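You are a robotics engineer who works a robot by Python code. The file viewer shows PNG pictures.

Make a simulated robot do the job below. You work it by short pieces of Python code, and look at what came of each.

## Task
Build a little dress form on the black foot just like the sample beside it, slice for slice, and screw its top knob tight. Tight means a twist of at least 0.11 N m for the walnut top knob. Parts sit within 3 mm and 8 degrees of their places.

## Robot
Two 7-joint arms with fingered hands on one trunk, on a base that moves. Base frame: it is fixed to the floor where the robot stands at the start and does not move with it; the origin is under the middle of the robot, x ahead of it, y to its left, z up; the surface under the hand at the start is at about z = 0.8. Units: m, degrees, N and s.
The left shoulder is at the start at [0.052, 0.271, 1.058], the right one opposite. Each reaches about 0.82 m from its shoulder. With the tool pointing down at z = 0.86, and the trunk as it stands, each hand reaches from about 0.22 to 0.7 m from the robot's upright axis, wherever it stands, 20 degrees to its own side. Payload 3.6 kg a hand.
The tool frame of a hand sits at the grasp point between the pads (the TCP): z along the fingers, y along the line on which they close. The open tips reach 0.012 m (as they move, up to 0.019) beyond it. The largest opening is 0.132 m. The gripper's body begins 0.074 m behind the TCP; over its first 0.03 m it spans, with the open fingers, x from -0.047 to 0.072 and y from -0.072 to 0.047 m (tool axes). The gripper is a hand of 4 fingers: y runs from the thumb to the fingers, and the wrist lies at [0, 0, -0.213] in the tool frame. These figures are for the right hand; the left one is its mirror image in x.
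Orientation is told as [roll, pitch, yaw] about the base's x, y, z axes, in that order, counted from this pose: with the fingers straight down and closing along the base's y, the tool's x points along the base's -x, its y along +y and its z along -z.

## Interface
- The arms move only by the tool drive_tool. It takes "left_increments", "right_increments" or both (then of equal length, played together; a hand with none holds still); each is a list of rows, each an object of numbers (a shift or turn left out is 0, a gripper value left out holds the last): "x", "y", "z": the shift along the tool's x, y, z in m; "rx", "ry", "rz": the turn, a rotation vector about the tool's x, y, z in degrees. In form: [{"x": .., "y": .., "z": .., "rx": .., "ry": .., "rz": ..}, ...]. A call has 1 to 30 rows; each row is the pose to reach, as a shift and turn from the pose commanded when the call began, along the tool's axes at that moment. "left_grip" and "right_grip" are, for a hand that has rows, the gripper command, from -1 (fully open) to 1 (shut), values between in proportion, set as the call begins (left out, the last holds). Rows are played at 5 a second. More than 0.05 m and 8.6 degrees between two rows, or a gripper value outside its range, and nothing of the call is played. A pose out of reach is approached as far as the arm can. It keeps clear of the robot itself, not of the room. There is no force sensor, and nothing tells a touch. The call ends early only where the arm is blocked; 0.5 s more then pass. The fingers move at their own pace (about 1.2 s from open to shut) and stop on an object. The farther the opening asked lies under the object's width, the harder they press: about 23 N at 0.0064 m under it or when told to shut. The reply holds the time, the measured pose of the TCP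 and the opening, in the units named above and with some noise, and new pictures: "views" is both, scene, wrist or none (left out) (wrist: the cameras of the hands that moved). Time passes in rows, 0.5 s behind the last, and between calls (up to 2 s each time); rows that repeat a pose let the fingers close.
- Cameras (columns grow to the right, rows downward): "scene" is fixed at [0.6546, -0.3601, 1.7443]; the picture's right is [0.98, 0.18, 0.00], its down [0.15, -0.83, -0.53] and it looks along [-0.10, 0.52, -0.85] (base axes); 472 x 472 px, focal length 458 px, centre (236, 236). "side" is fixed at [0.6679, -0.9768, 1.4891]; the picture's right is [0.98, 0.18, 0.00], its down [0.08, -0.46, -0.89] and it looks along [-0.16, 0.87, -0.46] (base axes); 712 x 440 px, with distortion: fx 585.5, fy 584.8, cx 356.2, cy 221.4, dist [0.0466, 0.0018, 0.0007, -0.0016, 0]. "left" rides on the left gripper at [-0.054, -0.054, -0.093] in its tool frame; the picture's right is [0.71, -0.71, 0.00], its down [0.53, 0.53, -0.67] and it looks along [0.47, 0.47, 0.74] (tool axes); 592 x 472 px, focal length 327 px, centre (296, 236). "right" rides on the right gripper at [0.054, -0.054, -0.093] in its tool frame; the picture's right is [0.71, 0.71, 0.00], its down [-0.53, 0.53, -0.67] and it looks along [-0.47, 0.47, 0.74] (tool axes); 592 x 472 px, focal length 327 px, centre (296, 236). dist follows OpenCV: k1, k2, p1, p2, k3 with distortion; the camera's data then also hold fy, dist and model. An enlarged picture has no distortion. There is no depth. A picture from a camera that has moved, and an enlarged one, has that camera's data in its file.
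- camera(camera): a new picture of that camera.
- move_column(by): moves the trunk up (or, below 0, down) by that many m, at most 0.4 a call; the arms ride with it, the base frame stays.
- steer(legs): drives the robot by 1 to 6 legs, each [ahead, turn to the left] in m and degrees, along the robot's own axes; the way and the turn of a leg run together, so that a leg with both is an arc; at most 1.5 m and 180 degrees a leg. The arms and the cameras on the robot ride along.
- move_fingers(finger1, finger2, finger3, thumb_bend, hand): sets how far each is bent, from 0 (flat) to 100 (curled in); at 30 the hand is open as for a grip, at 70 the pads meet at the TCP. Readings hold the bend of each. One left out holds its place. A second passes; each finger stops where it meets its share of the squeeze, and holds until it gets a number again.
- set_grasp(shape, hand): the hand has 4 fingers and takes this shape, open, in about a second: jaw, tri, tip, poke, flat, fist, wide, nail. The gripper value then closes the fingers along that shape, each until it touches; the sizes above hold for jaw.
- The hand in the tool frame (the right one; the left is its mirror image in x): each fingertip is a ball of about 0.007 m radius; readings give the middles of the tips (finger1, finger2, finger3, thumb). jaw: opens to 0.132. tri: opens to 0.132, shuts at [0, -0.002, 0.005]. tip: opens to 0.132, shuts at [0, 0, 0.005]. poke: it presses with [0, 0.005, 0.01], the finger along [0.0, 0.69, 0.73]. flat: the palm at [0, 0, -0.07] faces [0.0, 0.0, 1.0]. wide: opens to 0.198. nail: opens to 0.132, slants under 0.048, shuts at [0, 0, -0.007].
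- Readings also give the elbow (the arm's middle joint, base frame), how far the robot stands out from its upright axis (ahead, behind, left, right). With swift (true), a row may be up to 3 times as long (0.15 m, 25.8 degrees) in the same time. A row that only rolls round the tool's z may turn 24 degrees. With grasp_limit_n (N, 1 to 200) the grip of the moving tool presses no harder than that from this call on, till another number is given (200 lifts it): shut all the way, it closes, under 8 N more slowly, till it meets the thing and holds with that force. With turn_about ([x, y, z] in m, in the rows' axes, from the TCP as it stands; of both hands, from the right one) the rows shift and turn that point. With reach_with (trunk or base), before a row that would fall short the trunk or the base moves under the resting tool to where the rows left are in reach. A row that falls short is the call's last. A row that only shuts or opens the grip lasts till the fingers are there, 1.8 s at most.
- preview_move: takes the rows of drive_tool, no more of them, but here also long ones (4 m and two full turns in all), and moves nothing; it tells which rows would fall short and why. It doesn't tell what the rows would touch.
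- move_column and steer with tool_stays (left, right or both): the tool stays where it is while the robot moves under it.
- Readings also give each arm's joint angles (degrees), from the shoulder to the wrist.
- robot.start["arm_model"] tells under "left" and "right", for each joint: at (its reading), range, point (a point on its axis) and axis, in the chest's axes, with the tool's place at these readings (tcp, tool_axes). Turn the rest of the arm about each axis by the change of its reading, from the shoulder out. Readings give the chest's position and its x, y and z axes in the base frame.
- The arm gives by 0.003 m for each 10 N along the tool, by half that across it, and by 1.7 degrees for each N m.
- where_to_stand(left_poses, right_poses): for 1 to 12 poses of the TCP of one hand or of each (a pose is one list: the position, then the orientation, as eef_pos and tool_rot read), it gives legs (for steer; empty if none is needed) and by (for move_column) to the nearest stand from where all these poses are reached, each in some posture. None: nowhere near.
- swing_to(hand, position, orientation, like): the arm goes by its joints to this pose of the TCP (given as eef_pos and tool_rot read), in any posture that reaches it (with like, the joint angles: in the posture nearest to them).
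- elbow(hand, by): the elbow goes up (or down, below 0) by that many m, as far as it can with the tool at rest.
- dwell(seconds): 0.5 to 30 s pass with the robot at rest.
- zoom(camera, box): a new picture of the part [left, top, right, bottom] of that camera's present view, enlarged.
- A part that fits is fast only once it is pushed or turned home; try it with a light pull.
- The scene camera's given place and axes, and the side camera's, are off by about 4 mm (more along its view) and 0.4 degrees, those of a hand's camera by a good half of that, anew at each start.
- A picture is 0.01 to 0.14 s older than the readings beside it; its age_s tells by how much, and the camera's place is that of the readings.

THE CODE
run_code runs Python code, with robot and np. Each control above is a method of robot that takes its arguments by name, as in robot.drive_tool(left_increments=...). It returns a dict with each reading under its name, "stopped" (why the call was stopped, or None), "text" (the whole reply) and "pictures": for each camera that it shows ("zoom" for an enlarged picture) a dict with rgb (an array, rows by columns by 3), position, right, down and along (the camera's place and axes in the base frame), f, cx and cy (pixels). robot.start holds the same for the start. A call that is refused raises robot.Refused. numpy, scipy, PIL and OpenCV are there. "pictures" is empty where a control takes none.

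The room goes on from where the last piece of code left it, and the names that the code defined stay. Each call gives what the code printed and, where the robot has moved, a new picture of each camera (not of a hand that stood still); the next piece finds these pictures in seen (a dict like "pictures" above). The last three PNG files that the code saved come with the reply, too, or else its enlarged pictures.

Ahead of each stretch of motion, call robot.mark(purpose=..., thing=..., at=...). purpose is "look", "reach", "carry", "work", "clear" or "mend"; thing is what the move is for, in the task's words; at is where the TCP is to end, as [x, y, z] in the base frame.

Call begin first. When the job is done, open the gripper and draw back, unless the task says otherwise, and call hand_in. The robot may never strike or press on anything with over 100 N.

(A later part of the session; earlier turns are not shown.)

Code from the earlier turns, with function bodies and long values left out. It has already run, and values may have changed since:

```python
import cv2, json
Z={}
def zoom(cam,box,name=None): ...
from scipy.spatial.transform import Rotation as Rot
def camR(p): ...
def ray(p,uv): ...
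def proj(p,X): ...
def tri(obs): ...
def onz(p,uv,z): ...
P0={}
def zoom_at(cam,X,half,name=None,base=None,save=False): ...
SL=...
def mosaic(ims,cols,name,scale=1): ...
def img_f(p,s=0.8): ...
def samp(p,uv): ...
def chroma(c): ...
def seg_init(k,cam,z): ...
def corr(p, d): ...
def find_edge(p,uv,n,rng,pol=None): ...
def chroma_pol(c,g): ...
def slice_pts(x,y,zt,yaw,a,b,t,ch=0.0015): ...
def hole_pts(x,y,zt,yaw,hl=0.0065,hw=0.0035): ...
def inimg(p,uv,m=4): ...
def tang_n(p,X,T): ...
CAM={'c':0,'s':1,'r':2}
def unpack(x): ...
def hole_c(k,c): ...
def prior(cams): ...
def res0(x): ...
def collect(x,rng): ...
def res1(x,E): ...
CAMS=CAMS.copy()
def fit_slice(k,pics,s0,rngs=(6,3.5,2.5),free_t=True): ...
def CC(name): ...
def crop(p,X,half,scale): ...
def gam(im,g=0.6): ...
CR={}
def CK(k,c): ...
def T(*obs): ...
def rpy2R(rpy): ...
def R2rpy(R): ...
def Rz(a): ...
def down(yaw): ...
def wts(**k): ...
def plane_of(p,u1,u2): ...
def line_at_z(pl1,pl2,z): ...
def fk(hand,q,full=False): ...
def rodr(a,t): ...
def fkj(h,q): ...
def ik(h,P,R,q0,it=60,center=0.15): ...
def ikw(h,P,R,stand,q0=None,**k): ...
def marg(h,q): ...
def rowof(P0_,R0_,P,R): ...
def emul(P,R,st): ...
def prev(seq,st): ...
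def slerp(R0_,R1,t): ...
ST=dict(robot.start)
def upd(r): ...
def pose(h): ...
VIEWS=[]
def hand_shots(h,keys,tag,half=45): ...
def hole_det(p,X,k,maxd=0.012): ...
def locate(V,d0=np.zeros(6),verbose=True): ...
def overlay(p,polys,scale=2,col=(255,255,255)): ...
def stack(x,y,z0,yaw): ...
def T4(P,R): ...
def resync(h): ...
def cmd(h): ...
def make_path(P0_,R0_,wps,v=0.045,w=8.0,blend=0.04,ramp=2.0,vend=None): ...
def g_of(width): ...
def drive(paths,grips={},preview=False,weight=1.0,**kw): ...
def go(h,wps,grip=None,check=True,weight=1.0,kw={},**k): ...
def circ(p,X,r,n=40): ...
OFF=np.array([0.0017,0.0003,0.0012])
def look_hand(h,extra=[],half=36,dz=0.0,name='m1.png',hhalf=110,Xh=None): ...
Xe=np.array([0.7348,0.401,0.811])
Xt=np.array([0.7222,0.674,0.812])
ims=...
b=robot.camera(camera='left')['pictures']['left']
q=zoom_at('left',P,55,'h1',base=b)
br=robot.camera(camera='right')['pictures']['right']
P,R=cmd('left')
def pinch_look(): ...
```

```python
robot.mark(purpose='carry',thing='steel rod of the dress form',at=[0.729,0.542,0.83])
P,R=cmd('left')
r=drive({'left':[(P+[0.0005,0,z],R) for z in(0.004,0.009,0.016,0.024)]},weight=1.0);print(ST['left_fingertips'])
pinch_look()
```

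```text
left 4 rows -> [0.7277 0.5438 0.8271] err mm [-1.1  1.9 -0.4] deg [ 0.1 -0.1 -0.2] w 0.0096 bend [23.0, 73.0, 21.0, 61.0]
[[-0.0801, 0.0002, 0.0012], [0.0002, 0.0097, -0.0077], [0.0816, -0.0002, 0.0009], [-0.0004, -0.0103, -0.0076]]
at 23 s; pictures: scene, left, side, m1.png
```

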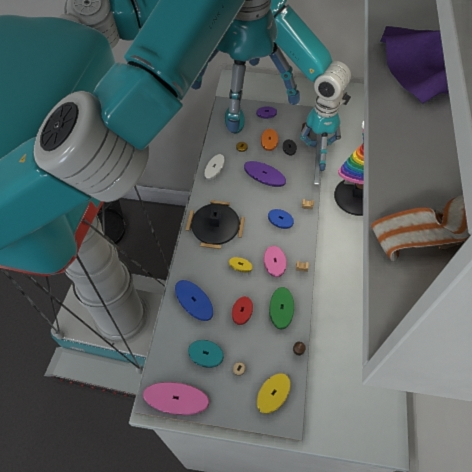

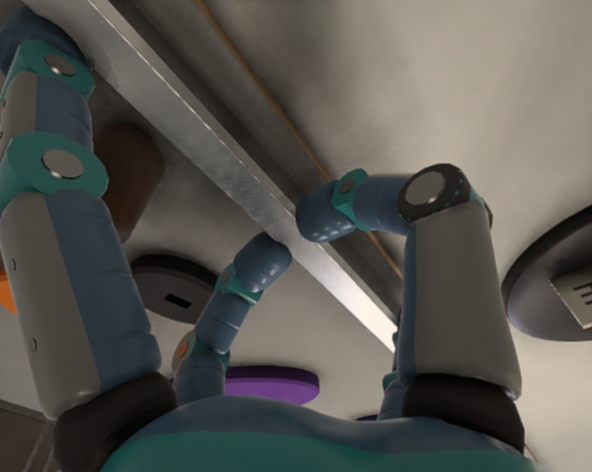

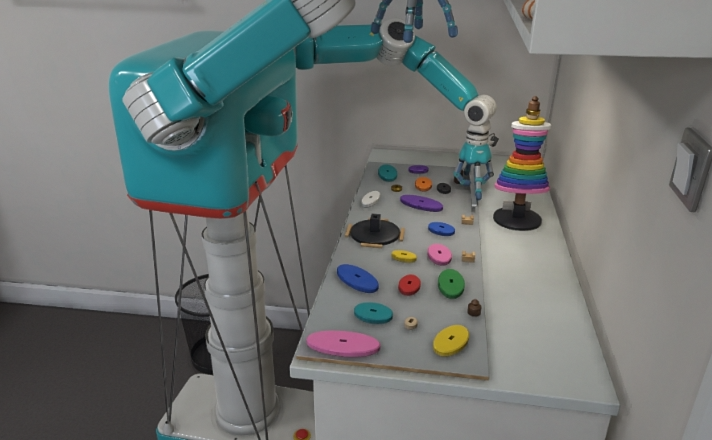

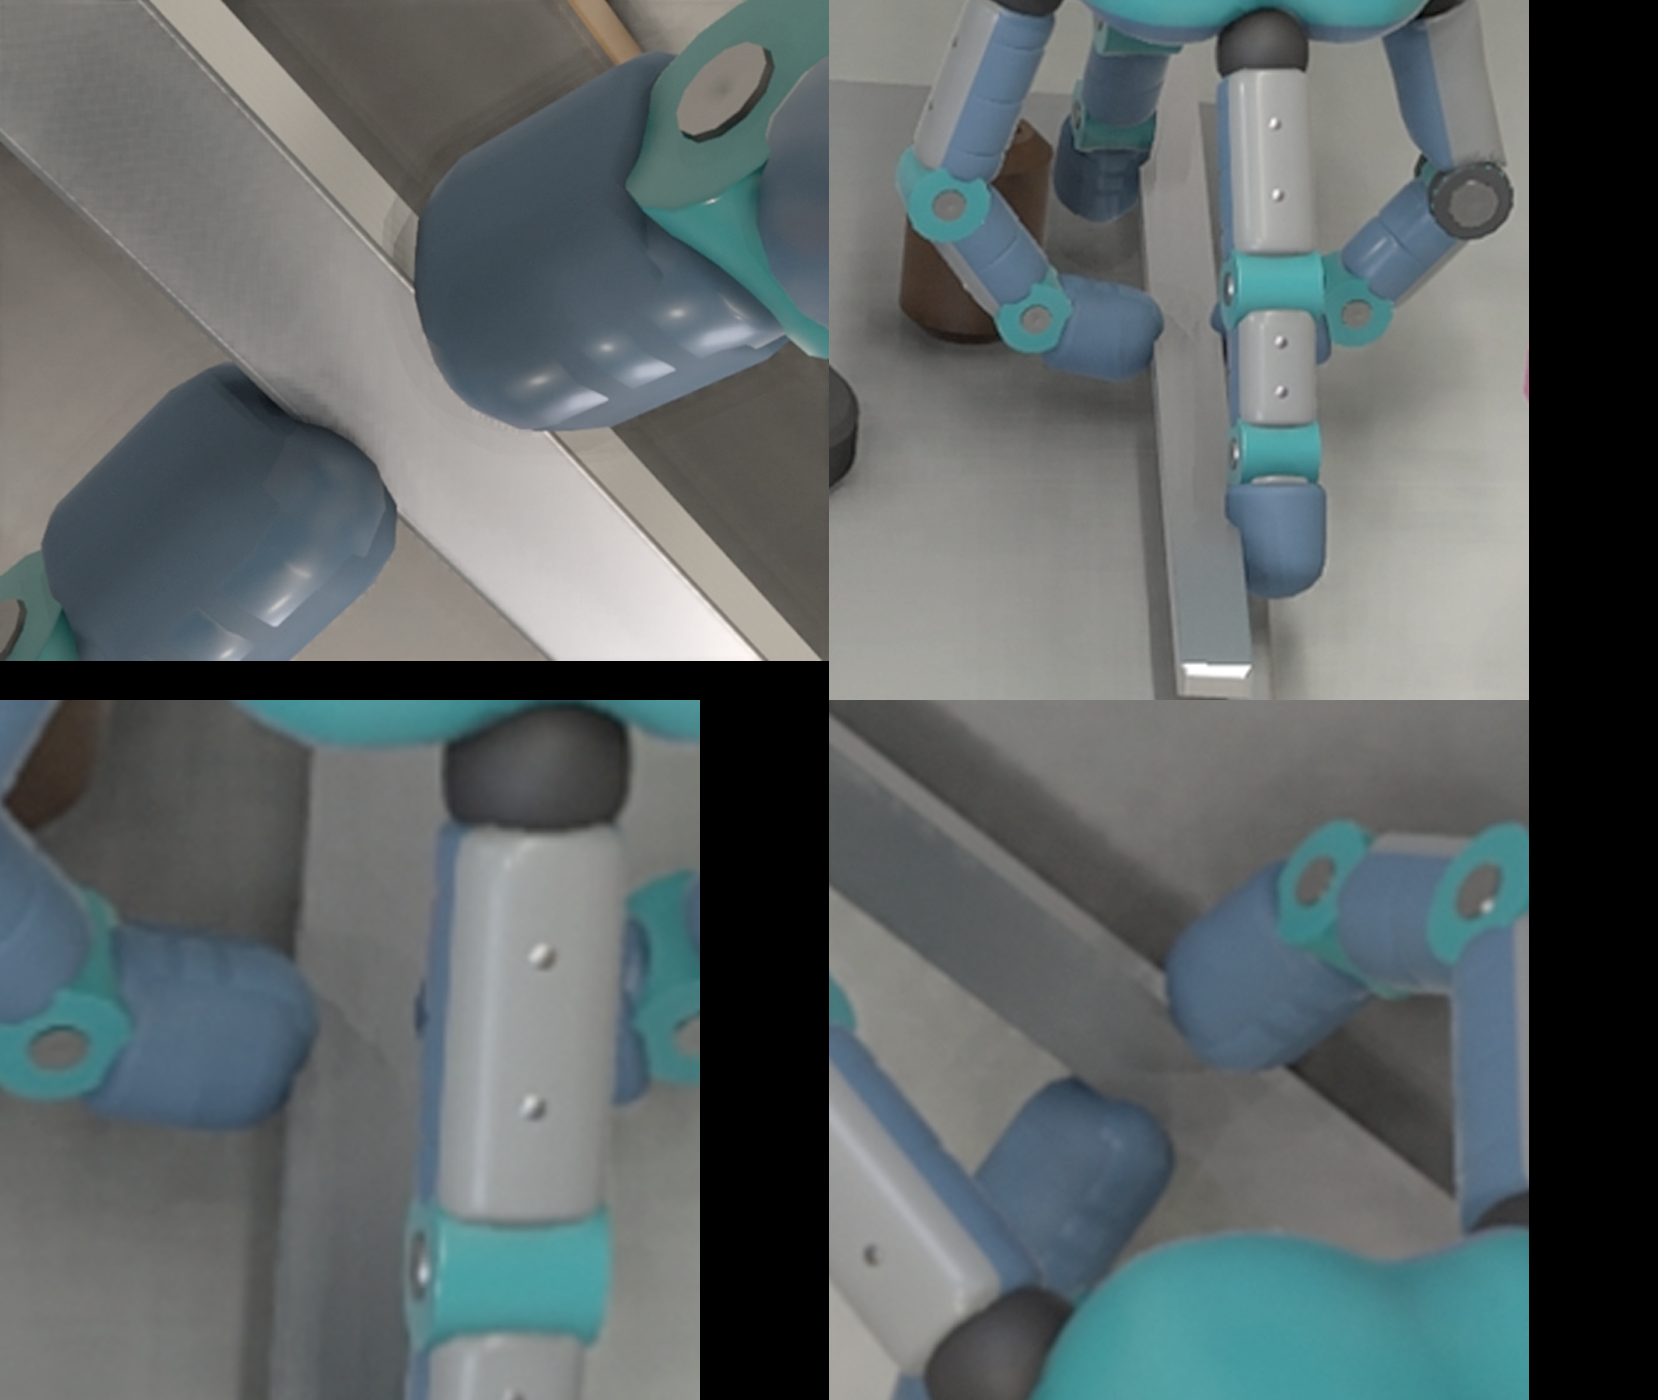

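```python
robot.mark(purpose='carry',thing='steel rod of the dress form',at=[0.725,0.543,0.885])
H1=Z['h1']
P,R=cmd('left')
r=go('left',[(P+[0,0,0.058],R)],v=0.018,check=False);print(ST['left_fingertips'])
pinch_look()
```

```text
left 6 rows -> [0.7279 0.5422 0.886 ] err mm [-0.5 -0.4  0.7] deg [ 0.   0.1 -0.1] w 0.0095 bend [27.0, 73.0, 26.0, 61.0]
[[-0.0752, 0.0003, 0.004], [0.0002, 0.0097, -0.0077], [0.0772, 0.0002, 0.0026], [-0.0004, -0.0103, -0.0076]]
at 25 s; pictures: scene, left, side, m1.png
```

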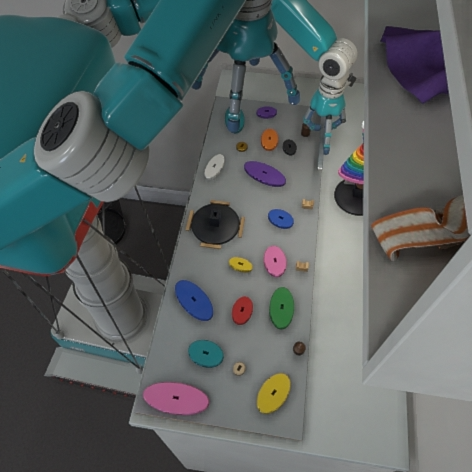

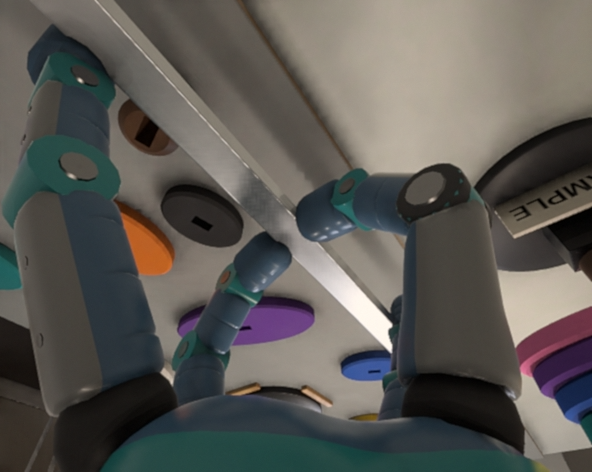

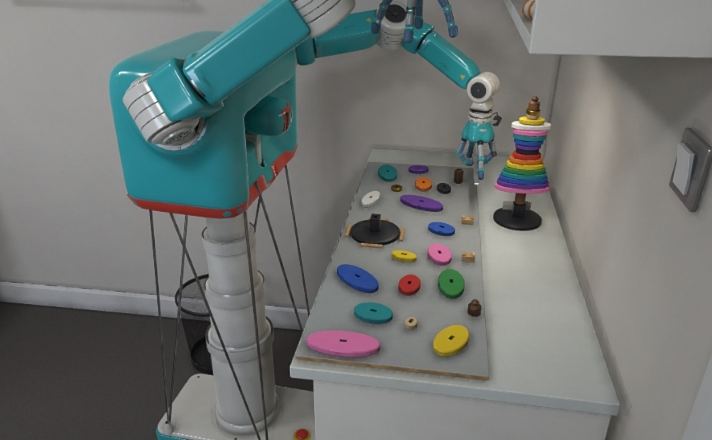

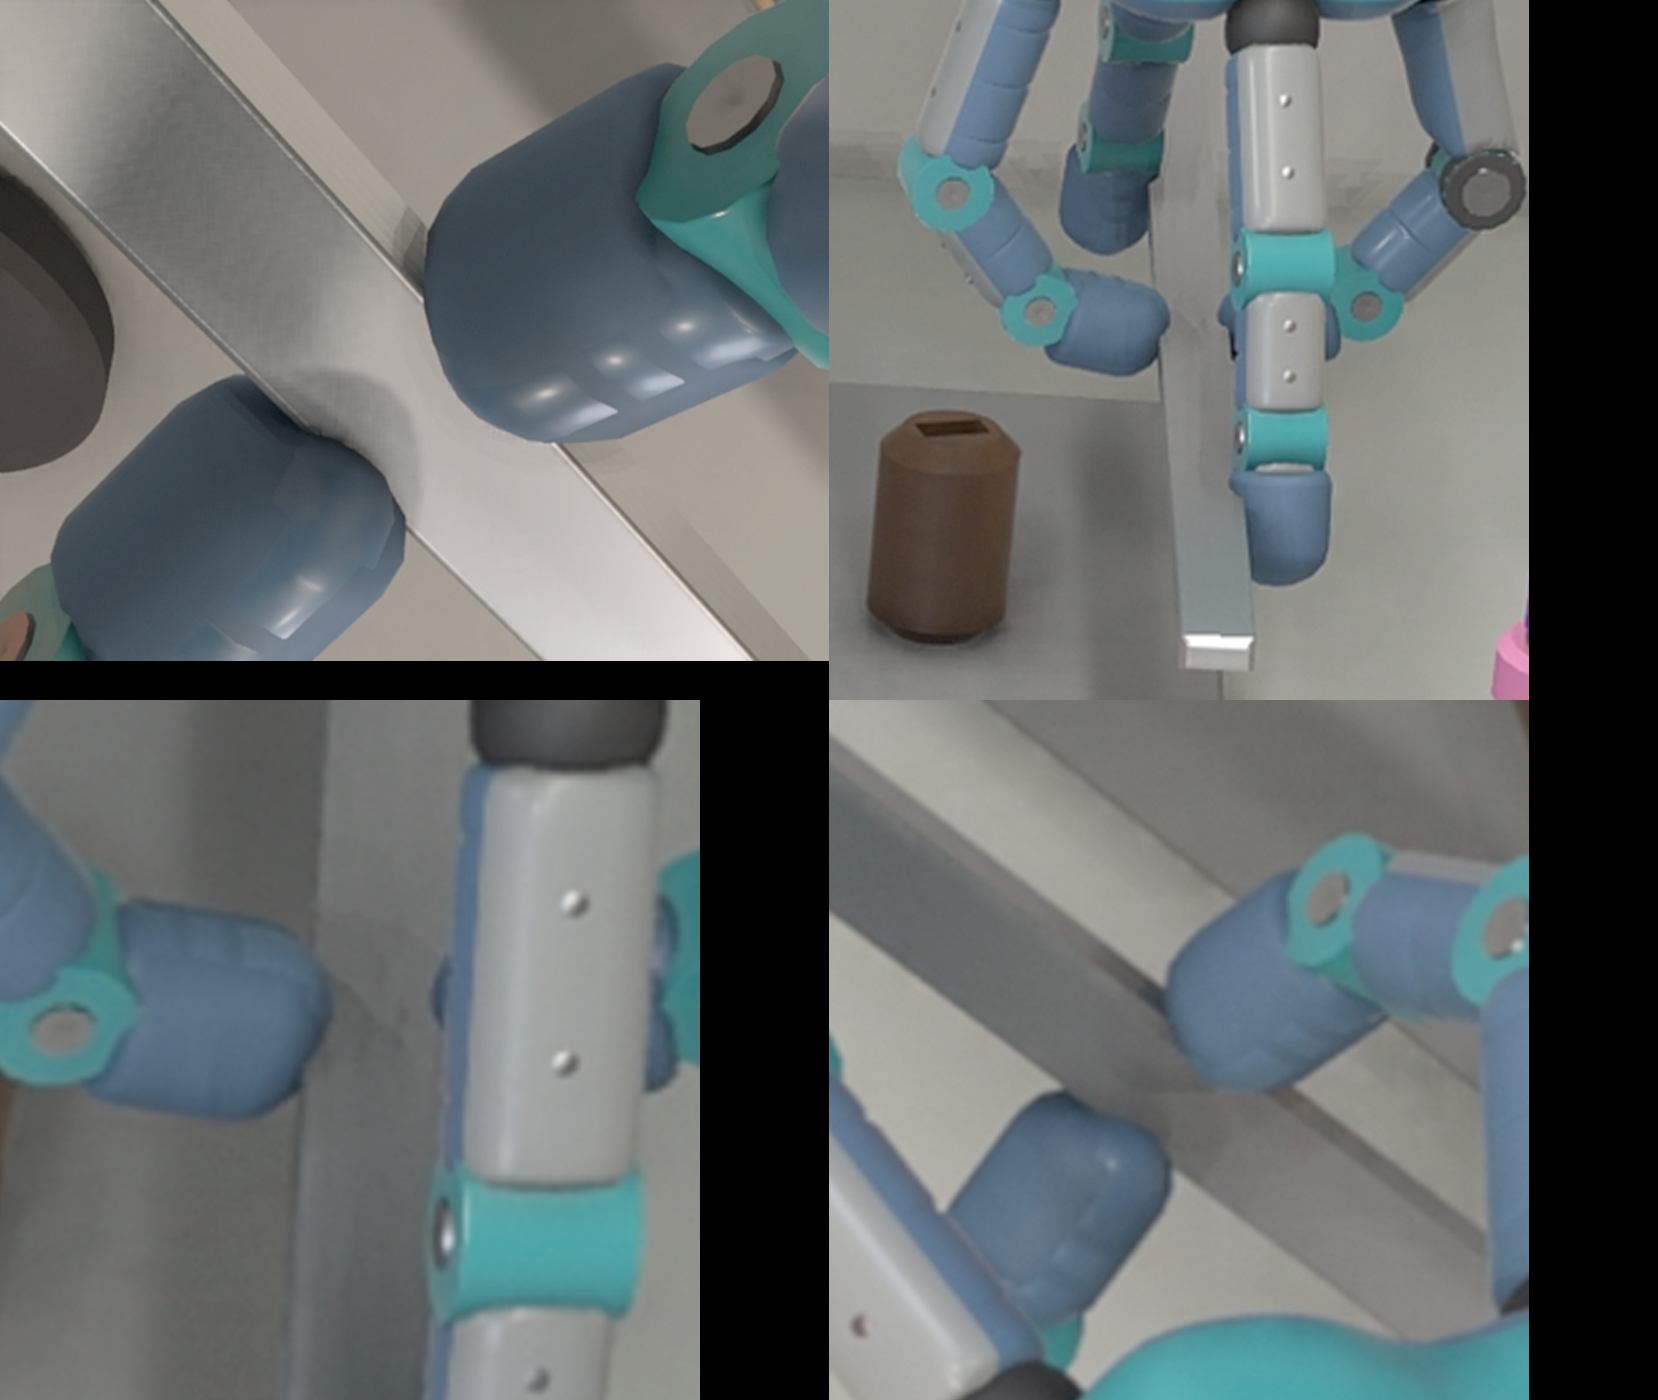

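```python
SOCK=np.array([0.4997,0.2483,0.8525]);SYAW=91.2
def rod_R(sk,pitch=0.0):
    Rr=Rot.from_euler('zy',[0,0]).as_matrix()
    u=np.array([np.cos(np.radians(sk)),np.sin(np.radians(sk)),0]);n=np.array([0,0,1.]);A=np.array([u,np.cross(n,u),n]).T
    nw=Rz(SYAW-90)@[1,0,0];uw=np.array([0,0,-1.]);B=np.array([uw,np.cross(nw,uw),nw]).T
    return B@A.T
RI=rod_R(10)
P,R=cmd('left');hd=np.radians(ST['robot x, y, heading'][2]);fw=np.array([np.cos(hd),np.sin(hd),0])
def erect(P,R):
    E=SOCK+OFF+[0.002,0,0.143+0.022]
    return [(P+0.3*(E-P)+[0,0,0.05],slerp(R,RI,0.3)),(P+0.75*(E-P)+[0,0,0.04],slerp(R,RI,0.8)),(E,RI)]
for back in(0.16,0.2,0.24):
    p=make_path(P-back*fw,R,erect(P-back*fw,R),v=0.03,w=6.5)
    print(back,'lowest foot end',min((a+b@[0.141,0.025,0])[2] for a,b in p).round(3))
    p=[(a+back*fw,b) for a,b in p];p+=[(p[-1][0]-[0,0,0.03],RI),(p[-1][0]-[0,0,0.065],RI),(p[-1][0]-[0.03,0,0.065],RI)]
    drive({'left':p},preview=True)
```

```text
0.16 lowest foot end 0.876
preview 24 rows: every row is in reach
0.2 lowest foot end 0.876
preview 24 rows: every row is in reach
0.24 lowest foot end 0.876
preview 24 rows: every row is in reach
at 25 s; pictures: scene, side
```

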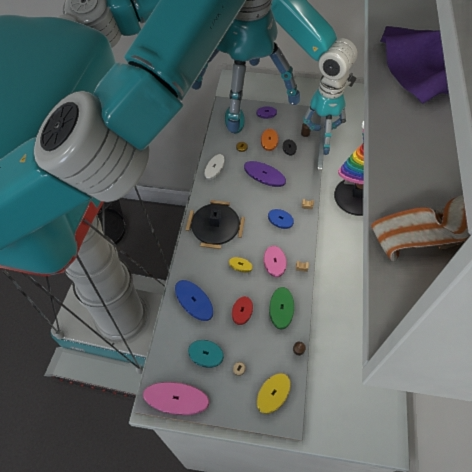

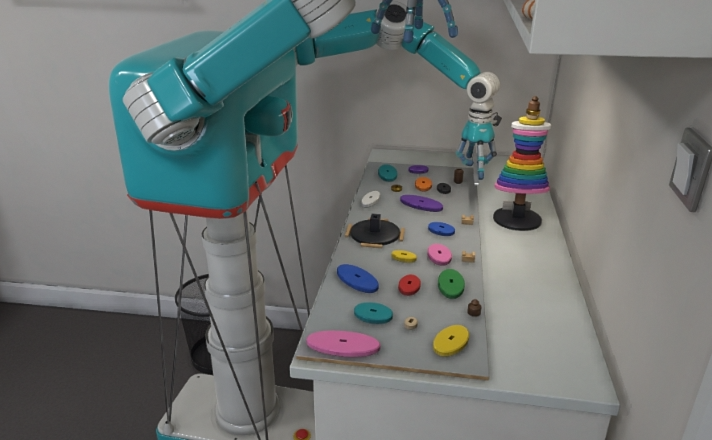

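```python
robot.mark(purpose='carry',thing='steel rod of the dress form',at=[0.503,0.249,1.018])
r=upd(robot.steer(legs=[[-0.2,0]]));print(r['text'])
resync('left');resync('right')
```

```text
time_s: 26.8
left_eef_pos: [0.5306, 0.5478, 0.8865]
left_tool_rot: [0.2, -0.2, 100.4]
left_grip_width: 0.0097
left_shape: nail
left_bend: [27.0, 73.0, 26.0, 61.0]
left_fingertips: [[-0.0752, 0.0003, 0.004], [0.0002, 0.0097, -0.0077], [0.0764, 0.0, 0.0035], [-0.0004, -0.0103, -0.0076]]
left_joint angles: [91.4, 56.8, -115.2, 68.3, -62.3, 60.2, 32.6]
left_elbow: [0.2823, 0.6188, 1.2345]
right_eef_pos: [0.3743, 0.1791, 1.2966]
right_tool_rot: [0.1, 0.3, -3.1]
right_grip_width: 0.1318
right_shape: jaw
right_bend: [30.0, 30.0, 30.0, 30.0]
right_fingertips: [[0.0723, 0.0003, 0.0052], [-0.0002, 0.0719, 0.0039], [-0.0713, -0.0001, 0.0048], [-0.0006, -0.0731, 0.0041]]
right_joint angles: [125.2, 20.7, -64.0, 51.5, 113.9, -115.6, -23.1]
right_elbow: [0.239, -0.0383, 1.3764]
trunk travel left (down, up): [-0.449, 0.227]
robot x, y, heading: [-0.047, 0.1876, -3.1]
stands out: [0.618, 0.26, 0.525, 0.343]
chest position: [-0.0393, 0.188, 1.1711]
chest axes: [[0.9982, -0.055, -0.0228], [0.055, 0.9985, -0.0001], [0.0228, -0.0012, 0.9997]]
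at 27 s; pictures: scene, right, left, side
```

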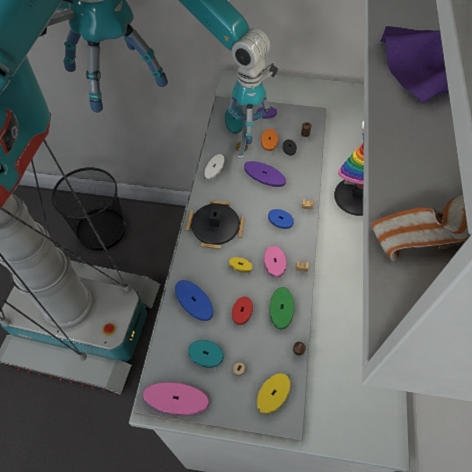

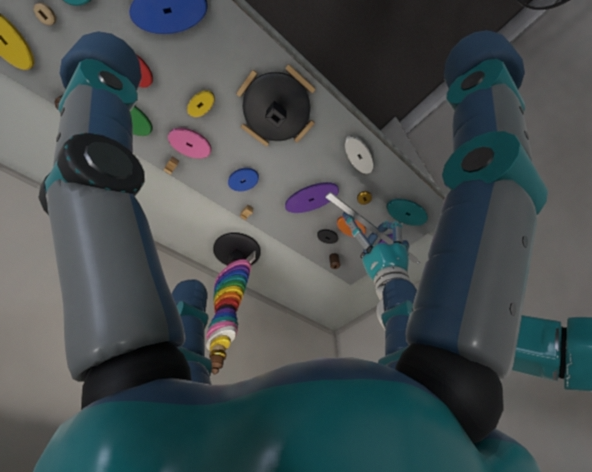

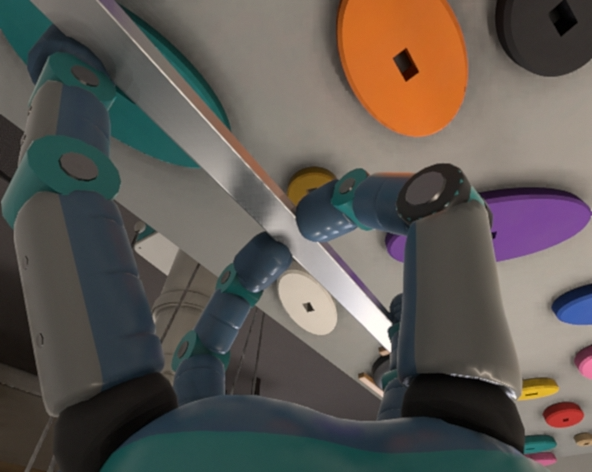

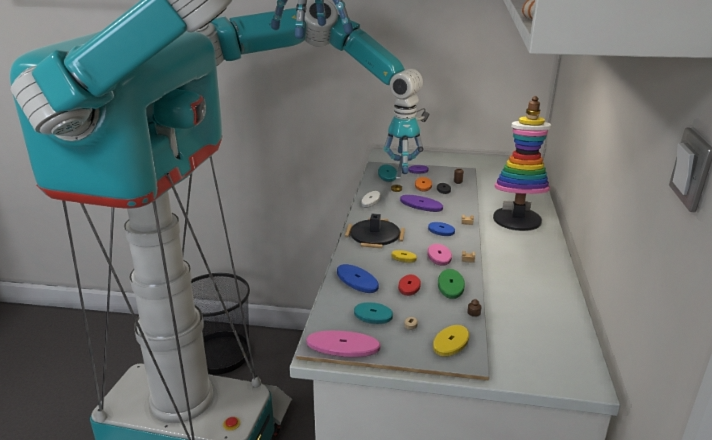

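```python
o=hand_shots('left',SL,'l_back',half=70);locate(VIEWS[-1],np.r_[-0.0003,-0.0019,-0.0046,0,0,0]);print(VIEWS[-1]['used']);VL=VIEWS[-1]
o=hand_shots('right',SL,'r_back');locate(VIEWS[-1]);VR=VIEWS[-1]
P,R=pose('left');Xe=P+R@[0.141,0.025,-0.002]-OFF;Xs=P+R@[-0.13,-0.023,-0.002]-OFF
zoom_at('side',Xe,36,'s_e');zoom_at('scene',Xe,39,'c_e');re=corr(zoom_at('right',Xe,39,base=VR['base']),VR['d']);rt=corr(zoom_at('right',Xs,39,base=VR['base']),VR['d'])
CR['a']=crop(CC('s_e'),Xe,48,5);CR['b']=crop(CC('c_e'),Xe,48,5);CR['c']=crop(re,Xe,48,5);CR['d']=crop(rt,Xs,80,3)
mosaic([CR[k]['rgb'] for k in 'abcd'],2,'m1.png')
```

```text
l_back 5 [ 1.5 -1.8 -3.7] [-0.04  0.19  0.18] rms 0.42 sd [0.23 0.08 0.23]
['orange', 'red', 'teal_S', 'white', 'yellow_S']
r_back 8 [-1.8 -0.2 -1. ] [ 0.08 -0.1  -0.15] rms 0.29 sd [0.85 0.79 0.59]
at 27 s; pictures: m1.png
```

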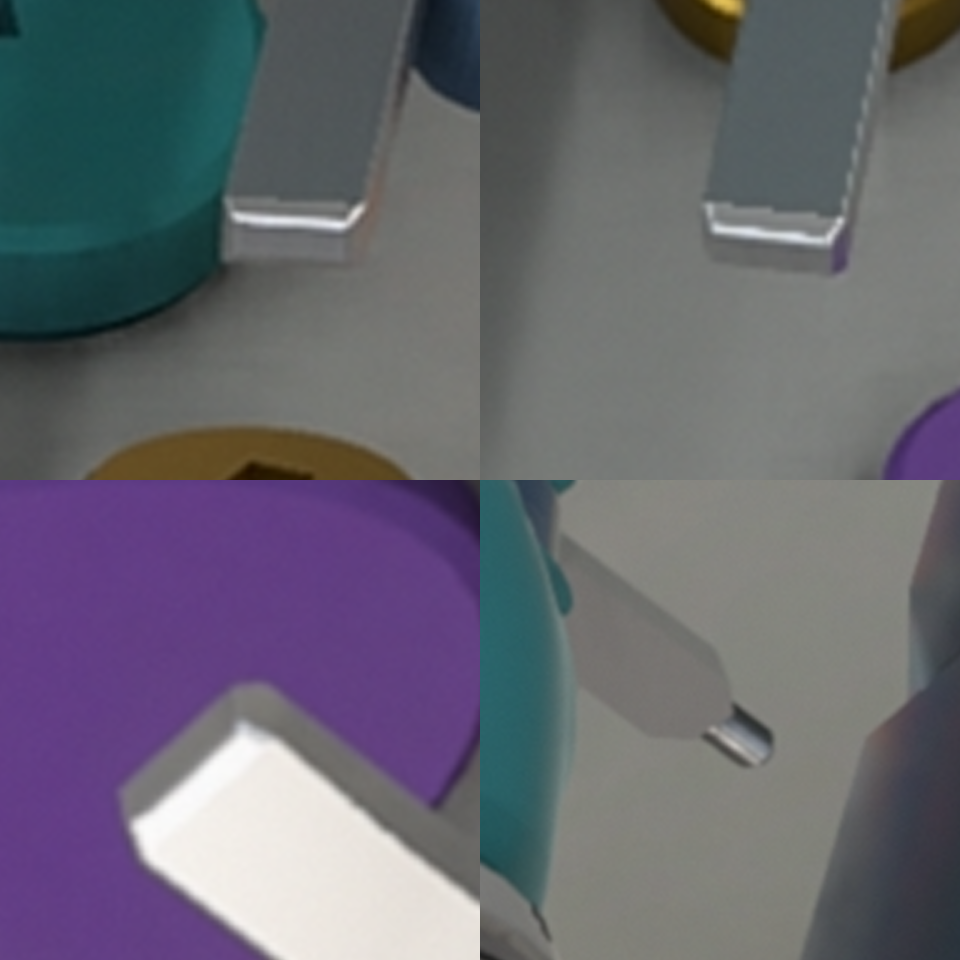

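```python
L_,eL=tri([(CR['a'],(228,199)),(CR['b'],(705-480,201)),(CR['c'],(268,731-480))]);R_,eR=tri([(CR['a'],(364,202)),(CR['b'],(846-480,213)),(CR['c'],(146,862-480))])
print(L_,eL,R_,eR)
Em=(L_+R_)/2
# neck top mid: on the ray, 0.273 from the end
o_,d_=ray(CR['d'],(717-480,718-480));tt=np.linspace(0.5,0.9,4001);pts=o_+tt[:,None]*d_;Nk=pts[np.argmin(np.abs(np.linalg.norm(pts-Em,axis=1)-0.273)+(pts[:,1]<0.6))]
print(Em,Nk)
P,R=cmd('left');eT=R.T@(Em+OFF-P);nT=R.T@(Nk+OFF-P);print(eT,nT);u=(eT-nT)/np.linalg.norm(eT-nT);print(u,np.degrees(np.arctan2(u[1],u[0])),np.degrees(np.arcsin(u[2])))
def rod_Ru(u):
    n=np.array([0,0,1.]);n=n-u*(n@u);n/=np.linalg.norm(n);A=np.array([u,np.cross(n,u),n]).T
    nw=Rz(SYAW-90)@[1,0,0];uw=np.array([0,0,-1.]);B=np.array([uw,np.cross(nw,uw),nw]).T
    return B@A.T
ENDT=eT+[0,0,0.003]+0.001*u
RI=rod_Ru(u)
E=SOCK+OFF+[0,0,0.015]-RI@ENDT;print(E)
wps=[(P+0.3*(E-P)+[0,0,0.055],slerp(R,RI,0.3)),(P+0.75*(E-P)+[0,0,0.045],slerp(R,RI,0.8)),(E,RI)]
p=make_path(P,R,wps,v=0.03,w=6.5)
print('foot end z',np.array([(a+b@ENDT)[2] for a,b in p]).round(3))
if abs(np.degrees(np.arcsin(u[2])))<5 and 'every row' in drive({'left':p},preview=True):
    r=drive({'left':p});print(r['text'])
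```

```text
[0.5283 0.4049 0.8902] [0.3, 0.4, 0.6] [0.5398 0.4059 0.8903] [0.2, 0.2, 0.4]
[0.534  0.4054 0.8902] [0.5279 0.6783 0.8883]
[ 0.1407  0.0206 -0.0054] [-0.1288 -0.0226 -0.0026]
[ 0.9874  0.1582 -0.0102] 9.102563353164374 -0.5820897008402702
[0.5023 0.2505 1.0119]
foot end z [0.89  0.895 0.902 0.908 0.914 0.919 0.92  0.916 0.911 0.906 0.902 0.898 0.895 0.893 0.892 0.889 0.885 0.879 0.873 0.87  0.869]
preview 21 rows: every row is in reach
left 21 rows -> [0.5024 0.2492 1.0114] err mm [ 0.1 -1.3 -0.5] deg [-0.2  0.1  0. ] w 0.0098 bend [27.0, 73.0, 27.0, 61.0]
time_s: 31.5
left_eef_pos: [0.5024, 0.2492, 1.0114]
left_tool_rot: [-93.0, -80.7, 94.2]
left_grip_width: 0.0098
left_shape: nail
left_bend: [27.0, 73.0, 27.0, 61.0]
left_fingertips: [[-0.0752, 0.0003, 0.004], [0.0002, 0.0097, -0.0077], [0.0764, 0.0, 0.0035], [-0.0004, -0.0103, -0.0076]]
left_joint angles: [115.4, 8.8, -137.4, 109.0, -153.5, 97.5, 80.9]
left_elbow: [0.2952, 0.3491, 1.2806]
right_eef_pos: [0.3747, 0.1795, 1.2982]
right_tool_rot: [0.1, 0.3, -3.1]
right_grip_width: 0.1318
right_shape: jaw
right_bend: [30.0, 30.0, 30.0, 30.0]
right_fingertips: [[0.0723, 0.0003, 0.0052], [-0.0002, 0.0719, 0.0039], [-0.0713, -0.0001, 0.0048], [-0.0006, -0.0731, 0.0041]]
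right_joint angles: [125.1, 20.8, -64.0, 51.9, 113.9, -115.4, -22.9]
right_elbow: [0.239, -0.0383, 1.3764]
left joints allow a turn about the tool's z of: [0.0, -100.0]
trunk travel left (down, up): [-0.449, 0.227]
robot x, y, heading: [-0.0469, 0.1876, -3.1]
stands out: [0.557, 0.26, 0.352, 0.344]
chest position: [-0.0385, 0.1889, 1.1723]
chest axes: [[0.9982, -0.0551, -0.0221], [0.0551, 0.9985, -0.0001], [0.0221, -0.0012, 0.9998]]
at 31 s; pictures: scene, left, side
```

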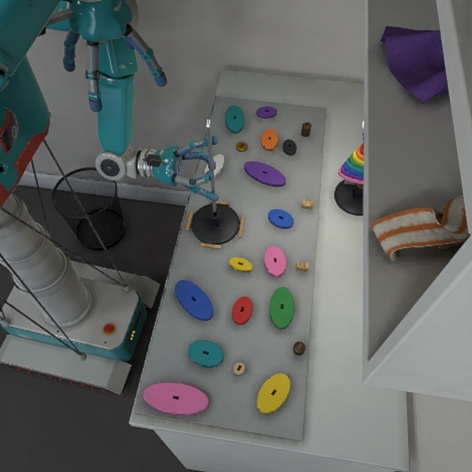

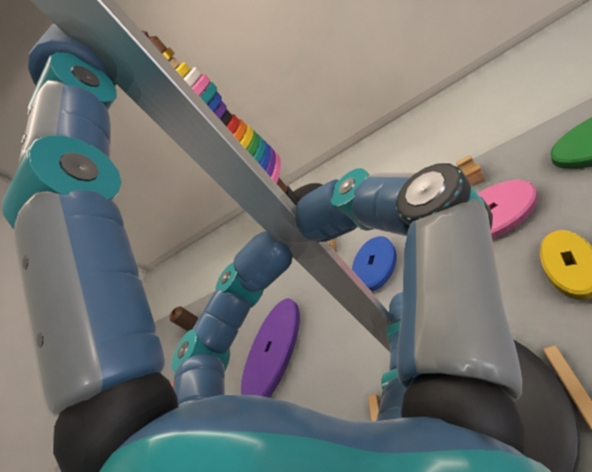

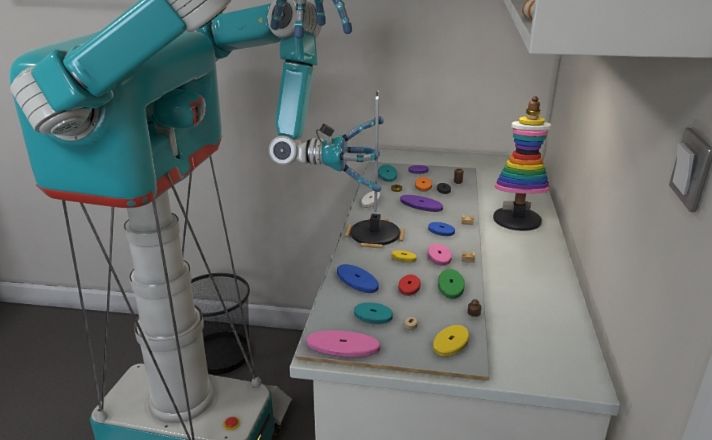

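```python
def rod_model(E,Tn,yaw=SYAW):
    # E: centre of the foot end, Tn: centre of the neck
    a=(Tn-E)/np.linalg.norm(Tn-E);w=Rz(yaw)@[1,0,0];w-=a*(w@a);w/=np.linalg.norm(w);t=np.cross(w,a);L=np.linalg.norm(Tn-E)
    def ring(s,hw,ht): return np.array([E+a*s+w*i*hw+t*j*ht for i,j in((1,1),(1,-1),(-1,-1),(-1,1))])
    r0,r1,r2,r3=ring(0,.0049,.0019),ring(.001,.0059,.0029),ring(L-.005,.0059,.0029),ring(L,.0029,.0029)
    th=np.linspace(0,2*np.pi,20);st=Tn+a*0.010+0.0027*(np.cos(th)[:,None]*w+np.sin(th)[:,None]*t)
    return [r0,r1,r3,st]+[np.array([r1[i],r2[i],r3[i],r2[i]]) for i in range(4)]
def sock_model():
    M=Rz(SYAW);return [SOCK+np.array([[a*i,b*j,z] for i,j in((1,1),(1,-1),(-1,-1),(-1,1))])@M.T for a,b,z in((.014,.011,0),(.0062,.0032,-0.002))]
def rod_look(E,Tn,show=True,right=True):
    ims=[];br=robot.camera(camera='right')['pictures']['right']
    for nm,X in(('e',(E+SOCK)/2 if E[2]>SOCK[2] else SOCK),('t',Tn)):
        for c,cam in(('s','side'),('c','scene'),('r','right')):
            q=zoom_at(cam,X,36 if c=='s' else 39,base=br if c=='r' else None)
            q=corr(q,CAMS[CAM[c]] if c!='r' else VR['d']);cr=crop(q,X,60 if c!='r' else 80,4 if c!='r' else 3);CR[c+nm]=cr
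            cr2=dict(cr);cr2['rgb']=gam(cr['rgb'],0.7)
            ims.append(overlay(cr2,rod_model(E,Tn)+sock_model(),1,(255,255,0)) if show else cr2['rgb'])
    mosaic(ims,3,'m1.png')
P,R=cmd('left');E_=P+R@ENDT-OFF;T_=E_-R@u*0.2745;print(E_,T_)
rod_look(E_,T_,False);os_=__import__('shutil').copy('m1.png','m2.png');rod_look(E_,T_)
```

```text
[0.4997 0.2469 0.8671] [0.5    0.2474 1.1416]
at 31 s; pictures: m2.png, m1.png
```

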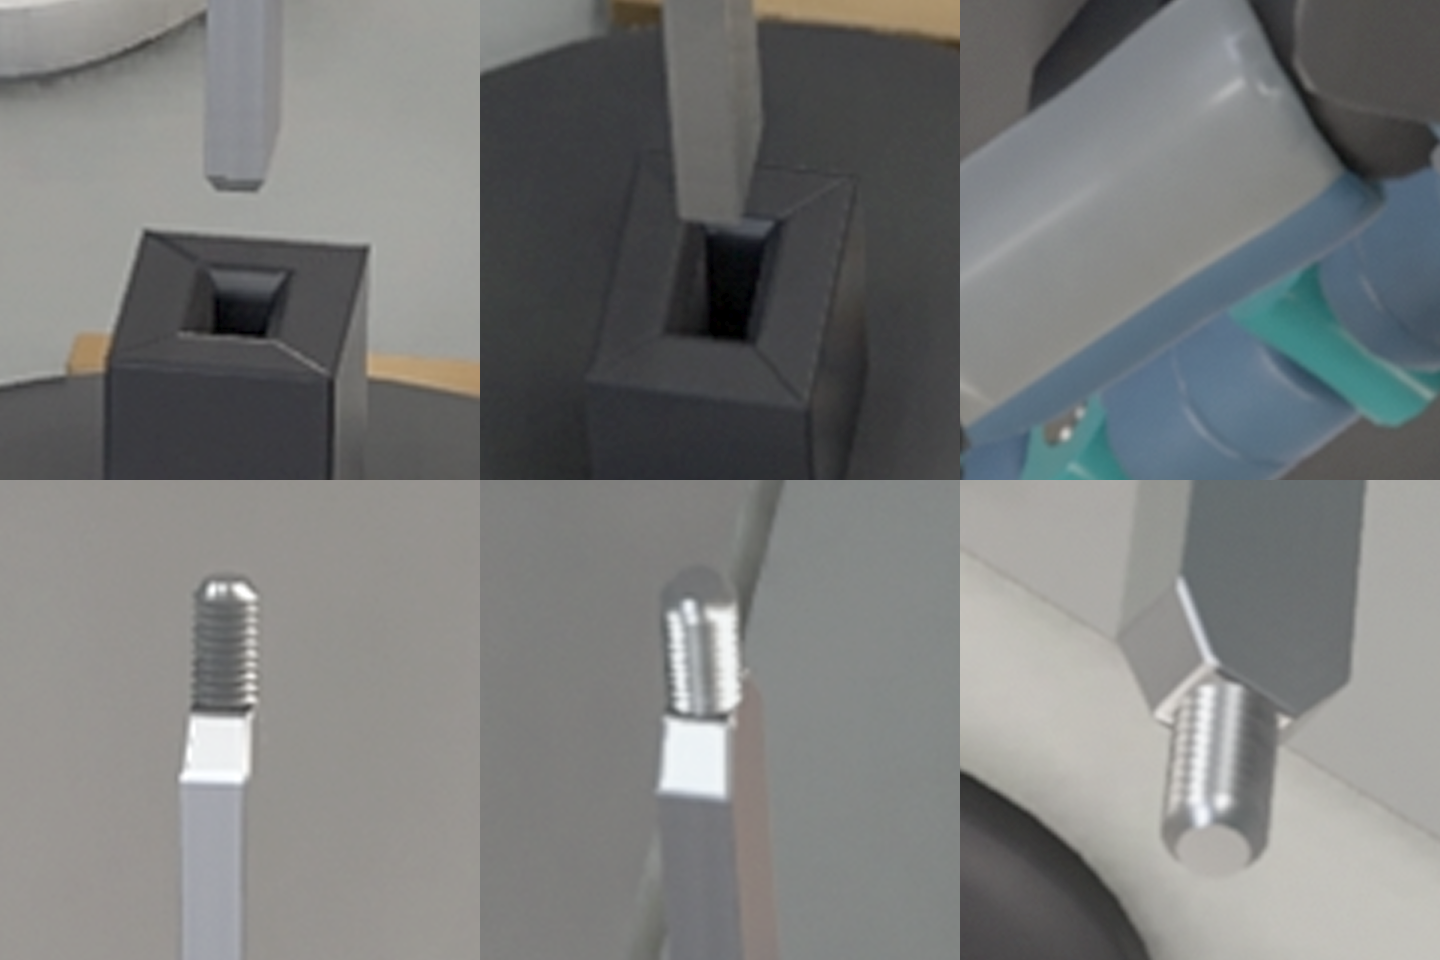

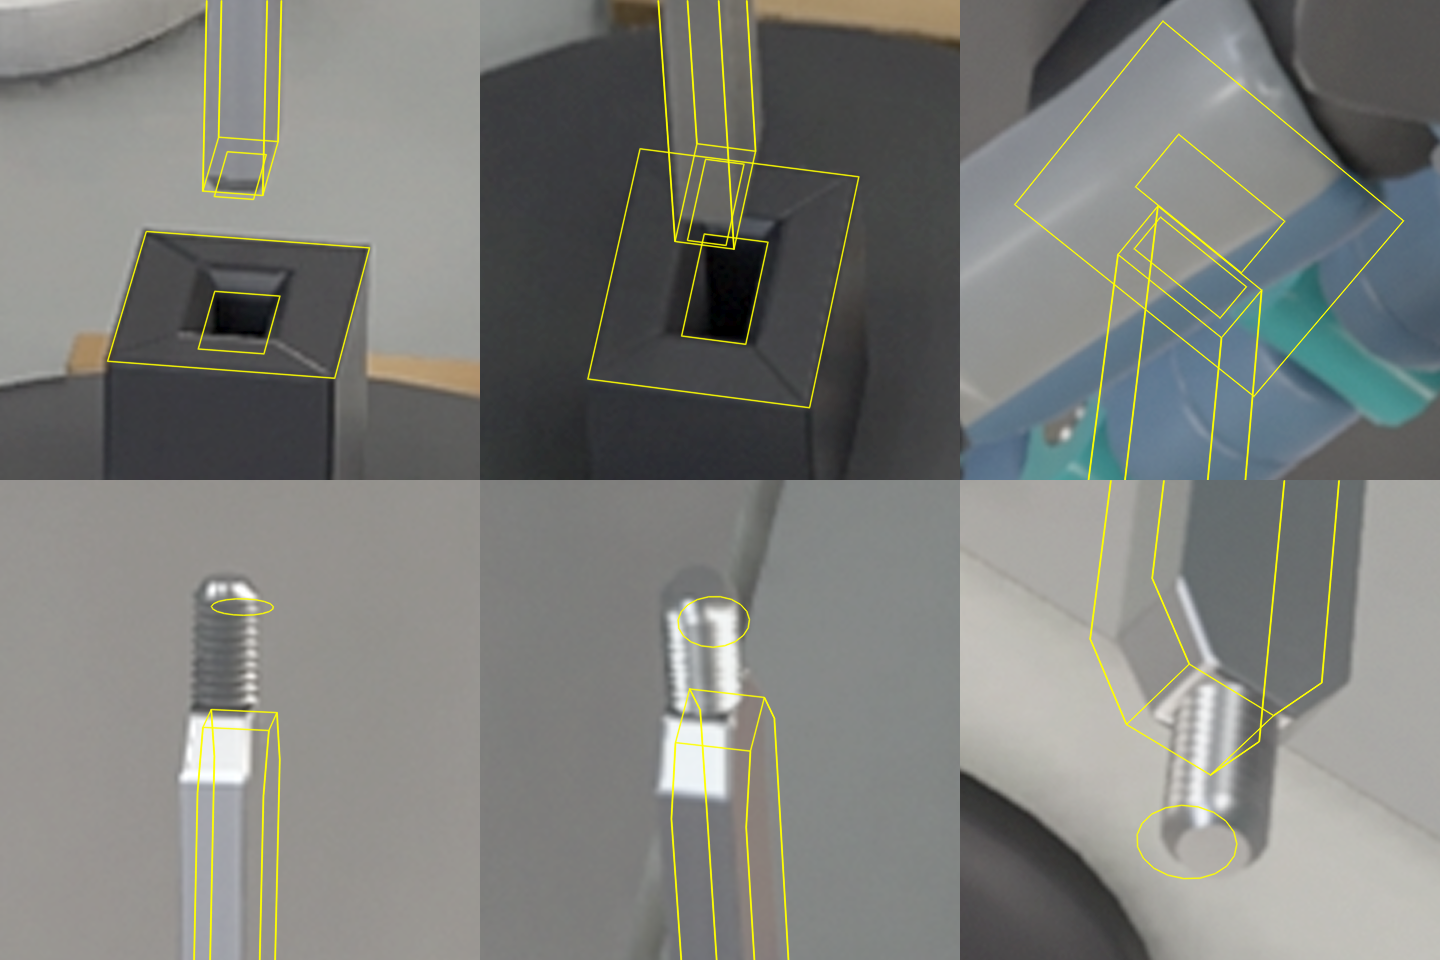

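```python
a,e1=tri([(CR['se'],(234,178.5)),(CR['ce'],(710-480,217.5))]);print('near edge r1',a,e1)
E_m=a+Rz(SYAW)@[0.0059,0,0]-[0,0,0.001];print('E',E_m,(E_m-SOCK)*1000)
b,e2=tri([(CR['st'],(220,715-480)),(CR['ct'],(697-480,717.5-480)),(CR['rt'],(1184-960,690-480))]);print('neck near edge',b,e2)
T_m=b+Rz(SYAW)@[0.0029,0,0];print('T',T_m,(T_m-SOCK)*1000,np.linalg.norm(T_m-E_m))
c,e3=tri([(CR['st'],(226,578-480)),(CR['ct'],(698-480,582-480)),(CR['rt'],(1210-960,850-480))]);print('tip',c,e3)
for u1,u2,u3 in(((180,776),(659,792),(1181,579)),((243,781),(727,796),(1118,638))):
    print(T((CR['st'],(u1[0],u1[1]-480)),(CR['ct'],(u2[0]-480,u2[1]-480)),(CR['rt'],(u3[0]-960,u3[1]-480))))
print(onz(CR['rt'],(1181-960,579-480),T_m[2]-0.005),onz(CR['rt'],(1351-960,680-480),T_m[2]-0.005))
```

```text
near edge r1 [0.4996 0.2445 0.868 ] [0.1, 0.1]
E [0.4994 0.2504 0.867 ] [-0.2645  2.0512 14.4915]
neck near edge [0.4984 0.2455 1.1426] [0.1, 0.6, 0.5]
T [0.4984 0.2484 1.1426] [ -1.3299   0.0737 290.1416] 0.2756593179963108
tip [0.4984 0.2482 1.1539] [0.0, 0.6, 0.6]
(array([ 495.7,  242.5, 1137.7]), [0.2, 0.5, 0.4])
(array([ 501.1,  242.5, 1137.9]), [0.3, 0.6, 0.4])
[0.4954 0.2422 1.1376] [0.495  0.2538 1.1376]
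at 31 s; pictures: none, as the robot has not moved
```

```python
P,R=cmd('left');ax=(T_m-E_m)/np.linalg.norm(T_m-E_m);Rc=Rot.from_rotvec(np.cross(ax,[0,0,1.])).as_matrix();Rc=Rz(-0.5)@Rc
Pn=SOCK+OFF+Rc@(P-OFF-E_m);Rn=Rc@R;print(Pn,P)
PIN=Pn.copy()  # TCP when the rod's end is at the socket's mouth
robot.mark(purpose='carry',thing='steel rod into the black foot',at=list(map(float,Pn-[0,0,0.02])))
r=drive({'left':[(Pn+[0,0,z],Rn) for z in(0.011,0.007,0.003,-0.001,-0.005,-0.010,-0.015,-0.020)]},weight=0.3)
P,R=pose('left');dz=P[2]-PIN[2];rod_look(SOCK+[0,0,dz],SOCK+[0,0,dz+0.2756])
```

```text
[0.5032 0.2484 0.997 ] [0.5024 0.2494 1.0115]
left 8 rows -> [0.5021 0.2492 0.9777] err mm [-1.1  0.8  0.7] deg [-0.2 -0.2 -0.2] w 0.0098 bend [27.0, 73.0, 27.0, 61.0]
at 34 s; pictures: scene, left, side, m1.png
```

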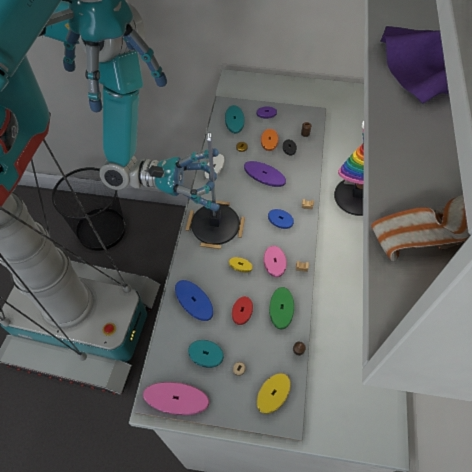

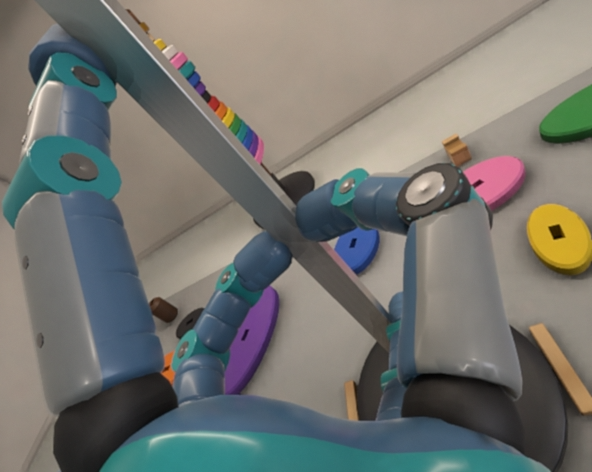

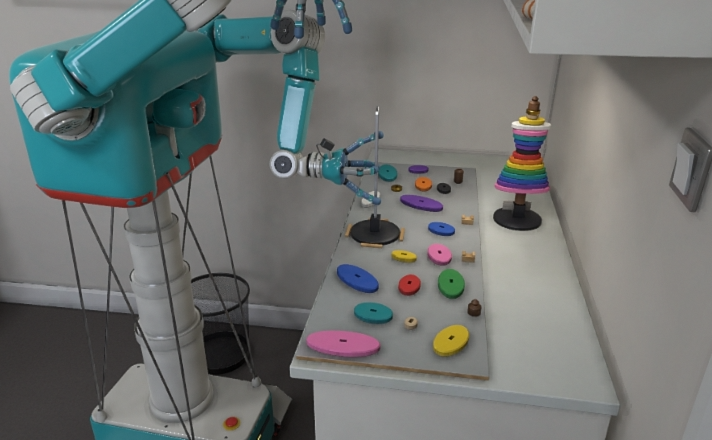

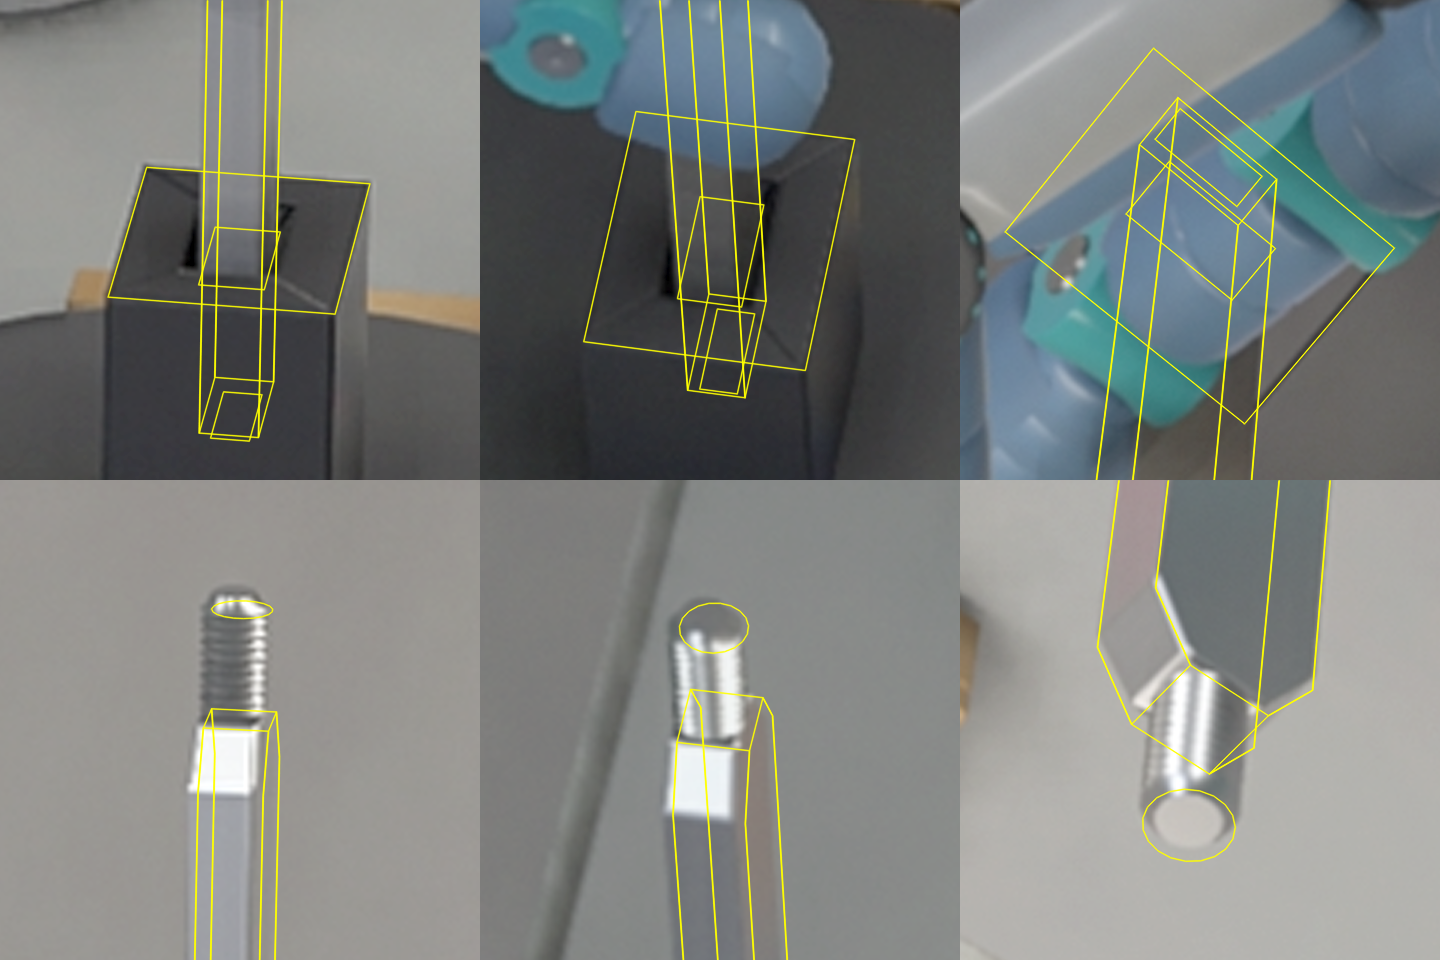

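```python
robot.mark(purpose='work',thing='steel rod, pressed home in the black foot',at=list(map(float,PIN-[0,0,0.036])))
P,R=cmd('left');print(P)
r=drive({'left':[(P-[0,0,z],R) for z in(0.004,0.008,0.012,0.015,0.018,0.020)]},{'left':1.0},weight=0.0,grasp_limit_n=20)
P,R=pose('left');dz=P[2]-PIN[2];print(dz,ST['left_fingertips']);rod_look(SOCK+[0,0,dz],SOCK+[0,0,dz+0.2756])
```

```text
[0.5029 0.2486 0.9772]
left 6 rows -> [0.5015 0.2497 0.9588] err mm [-1.4  1.1  1.6] deg [-0.  -0.4  0.2] w 0.0077 bend [27.0, 73.0, 27.0, 61.0]
-0.03824633985839099 [[-0.0752, 0.0003, 0.004], [0.0002, 0.0097, -0.0077], [0.0747, 0.0004, 0.0038], [0.0003, -0.011, -0.0056]]
at 35 s; pictures: scene, left, side, m1.png
```

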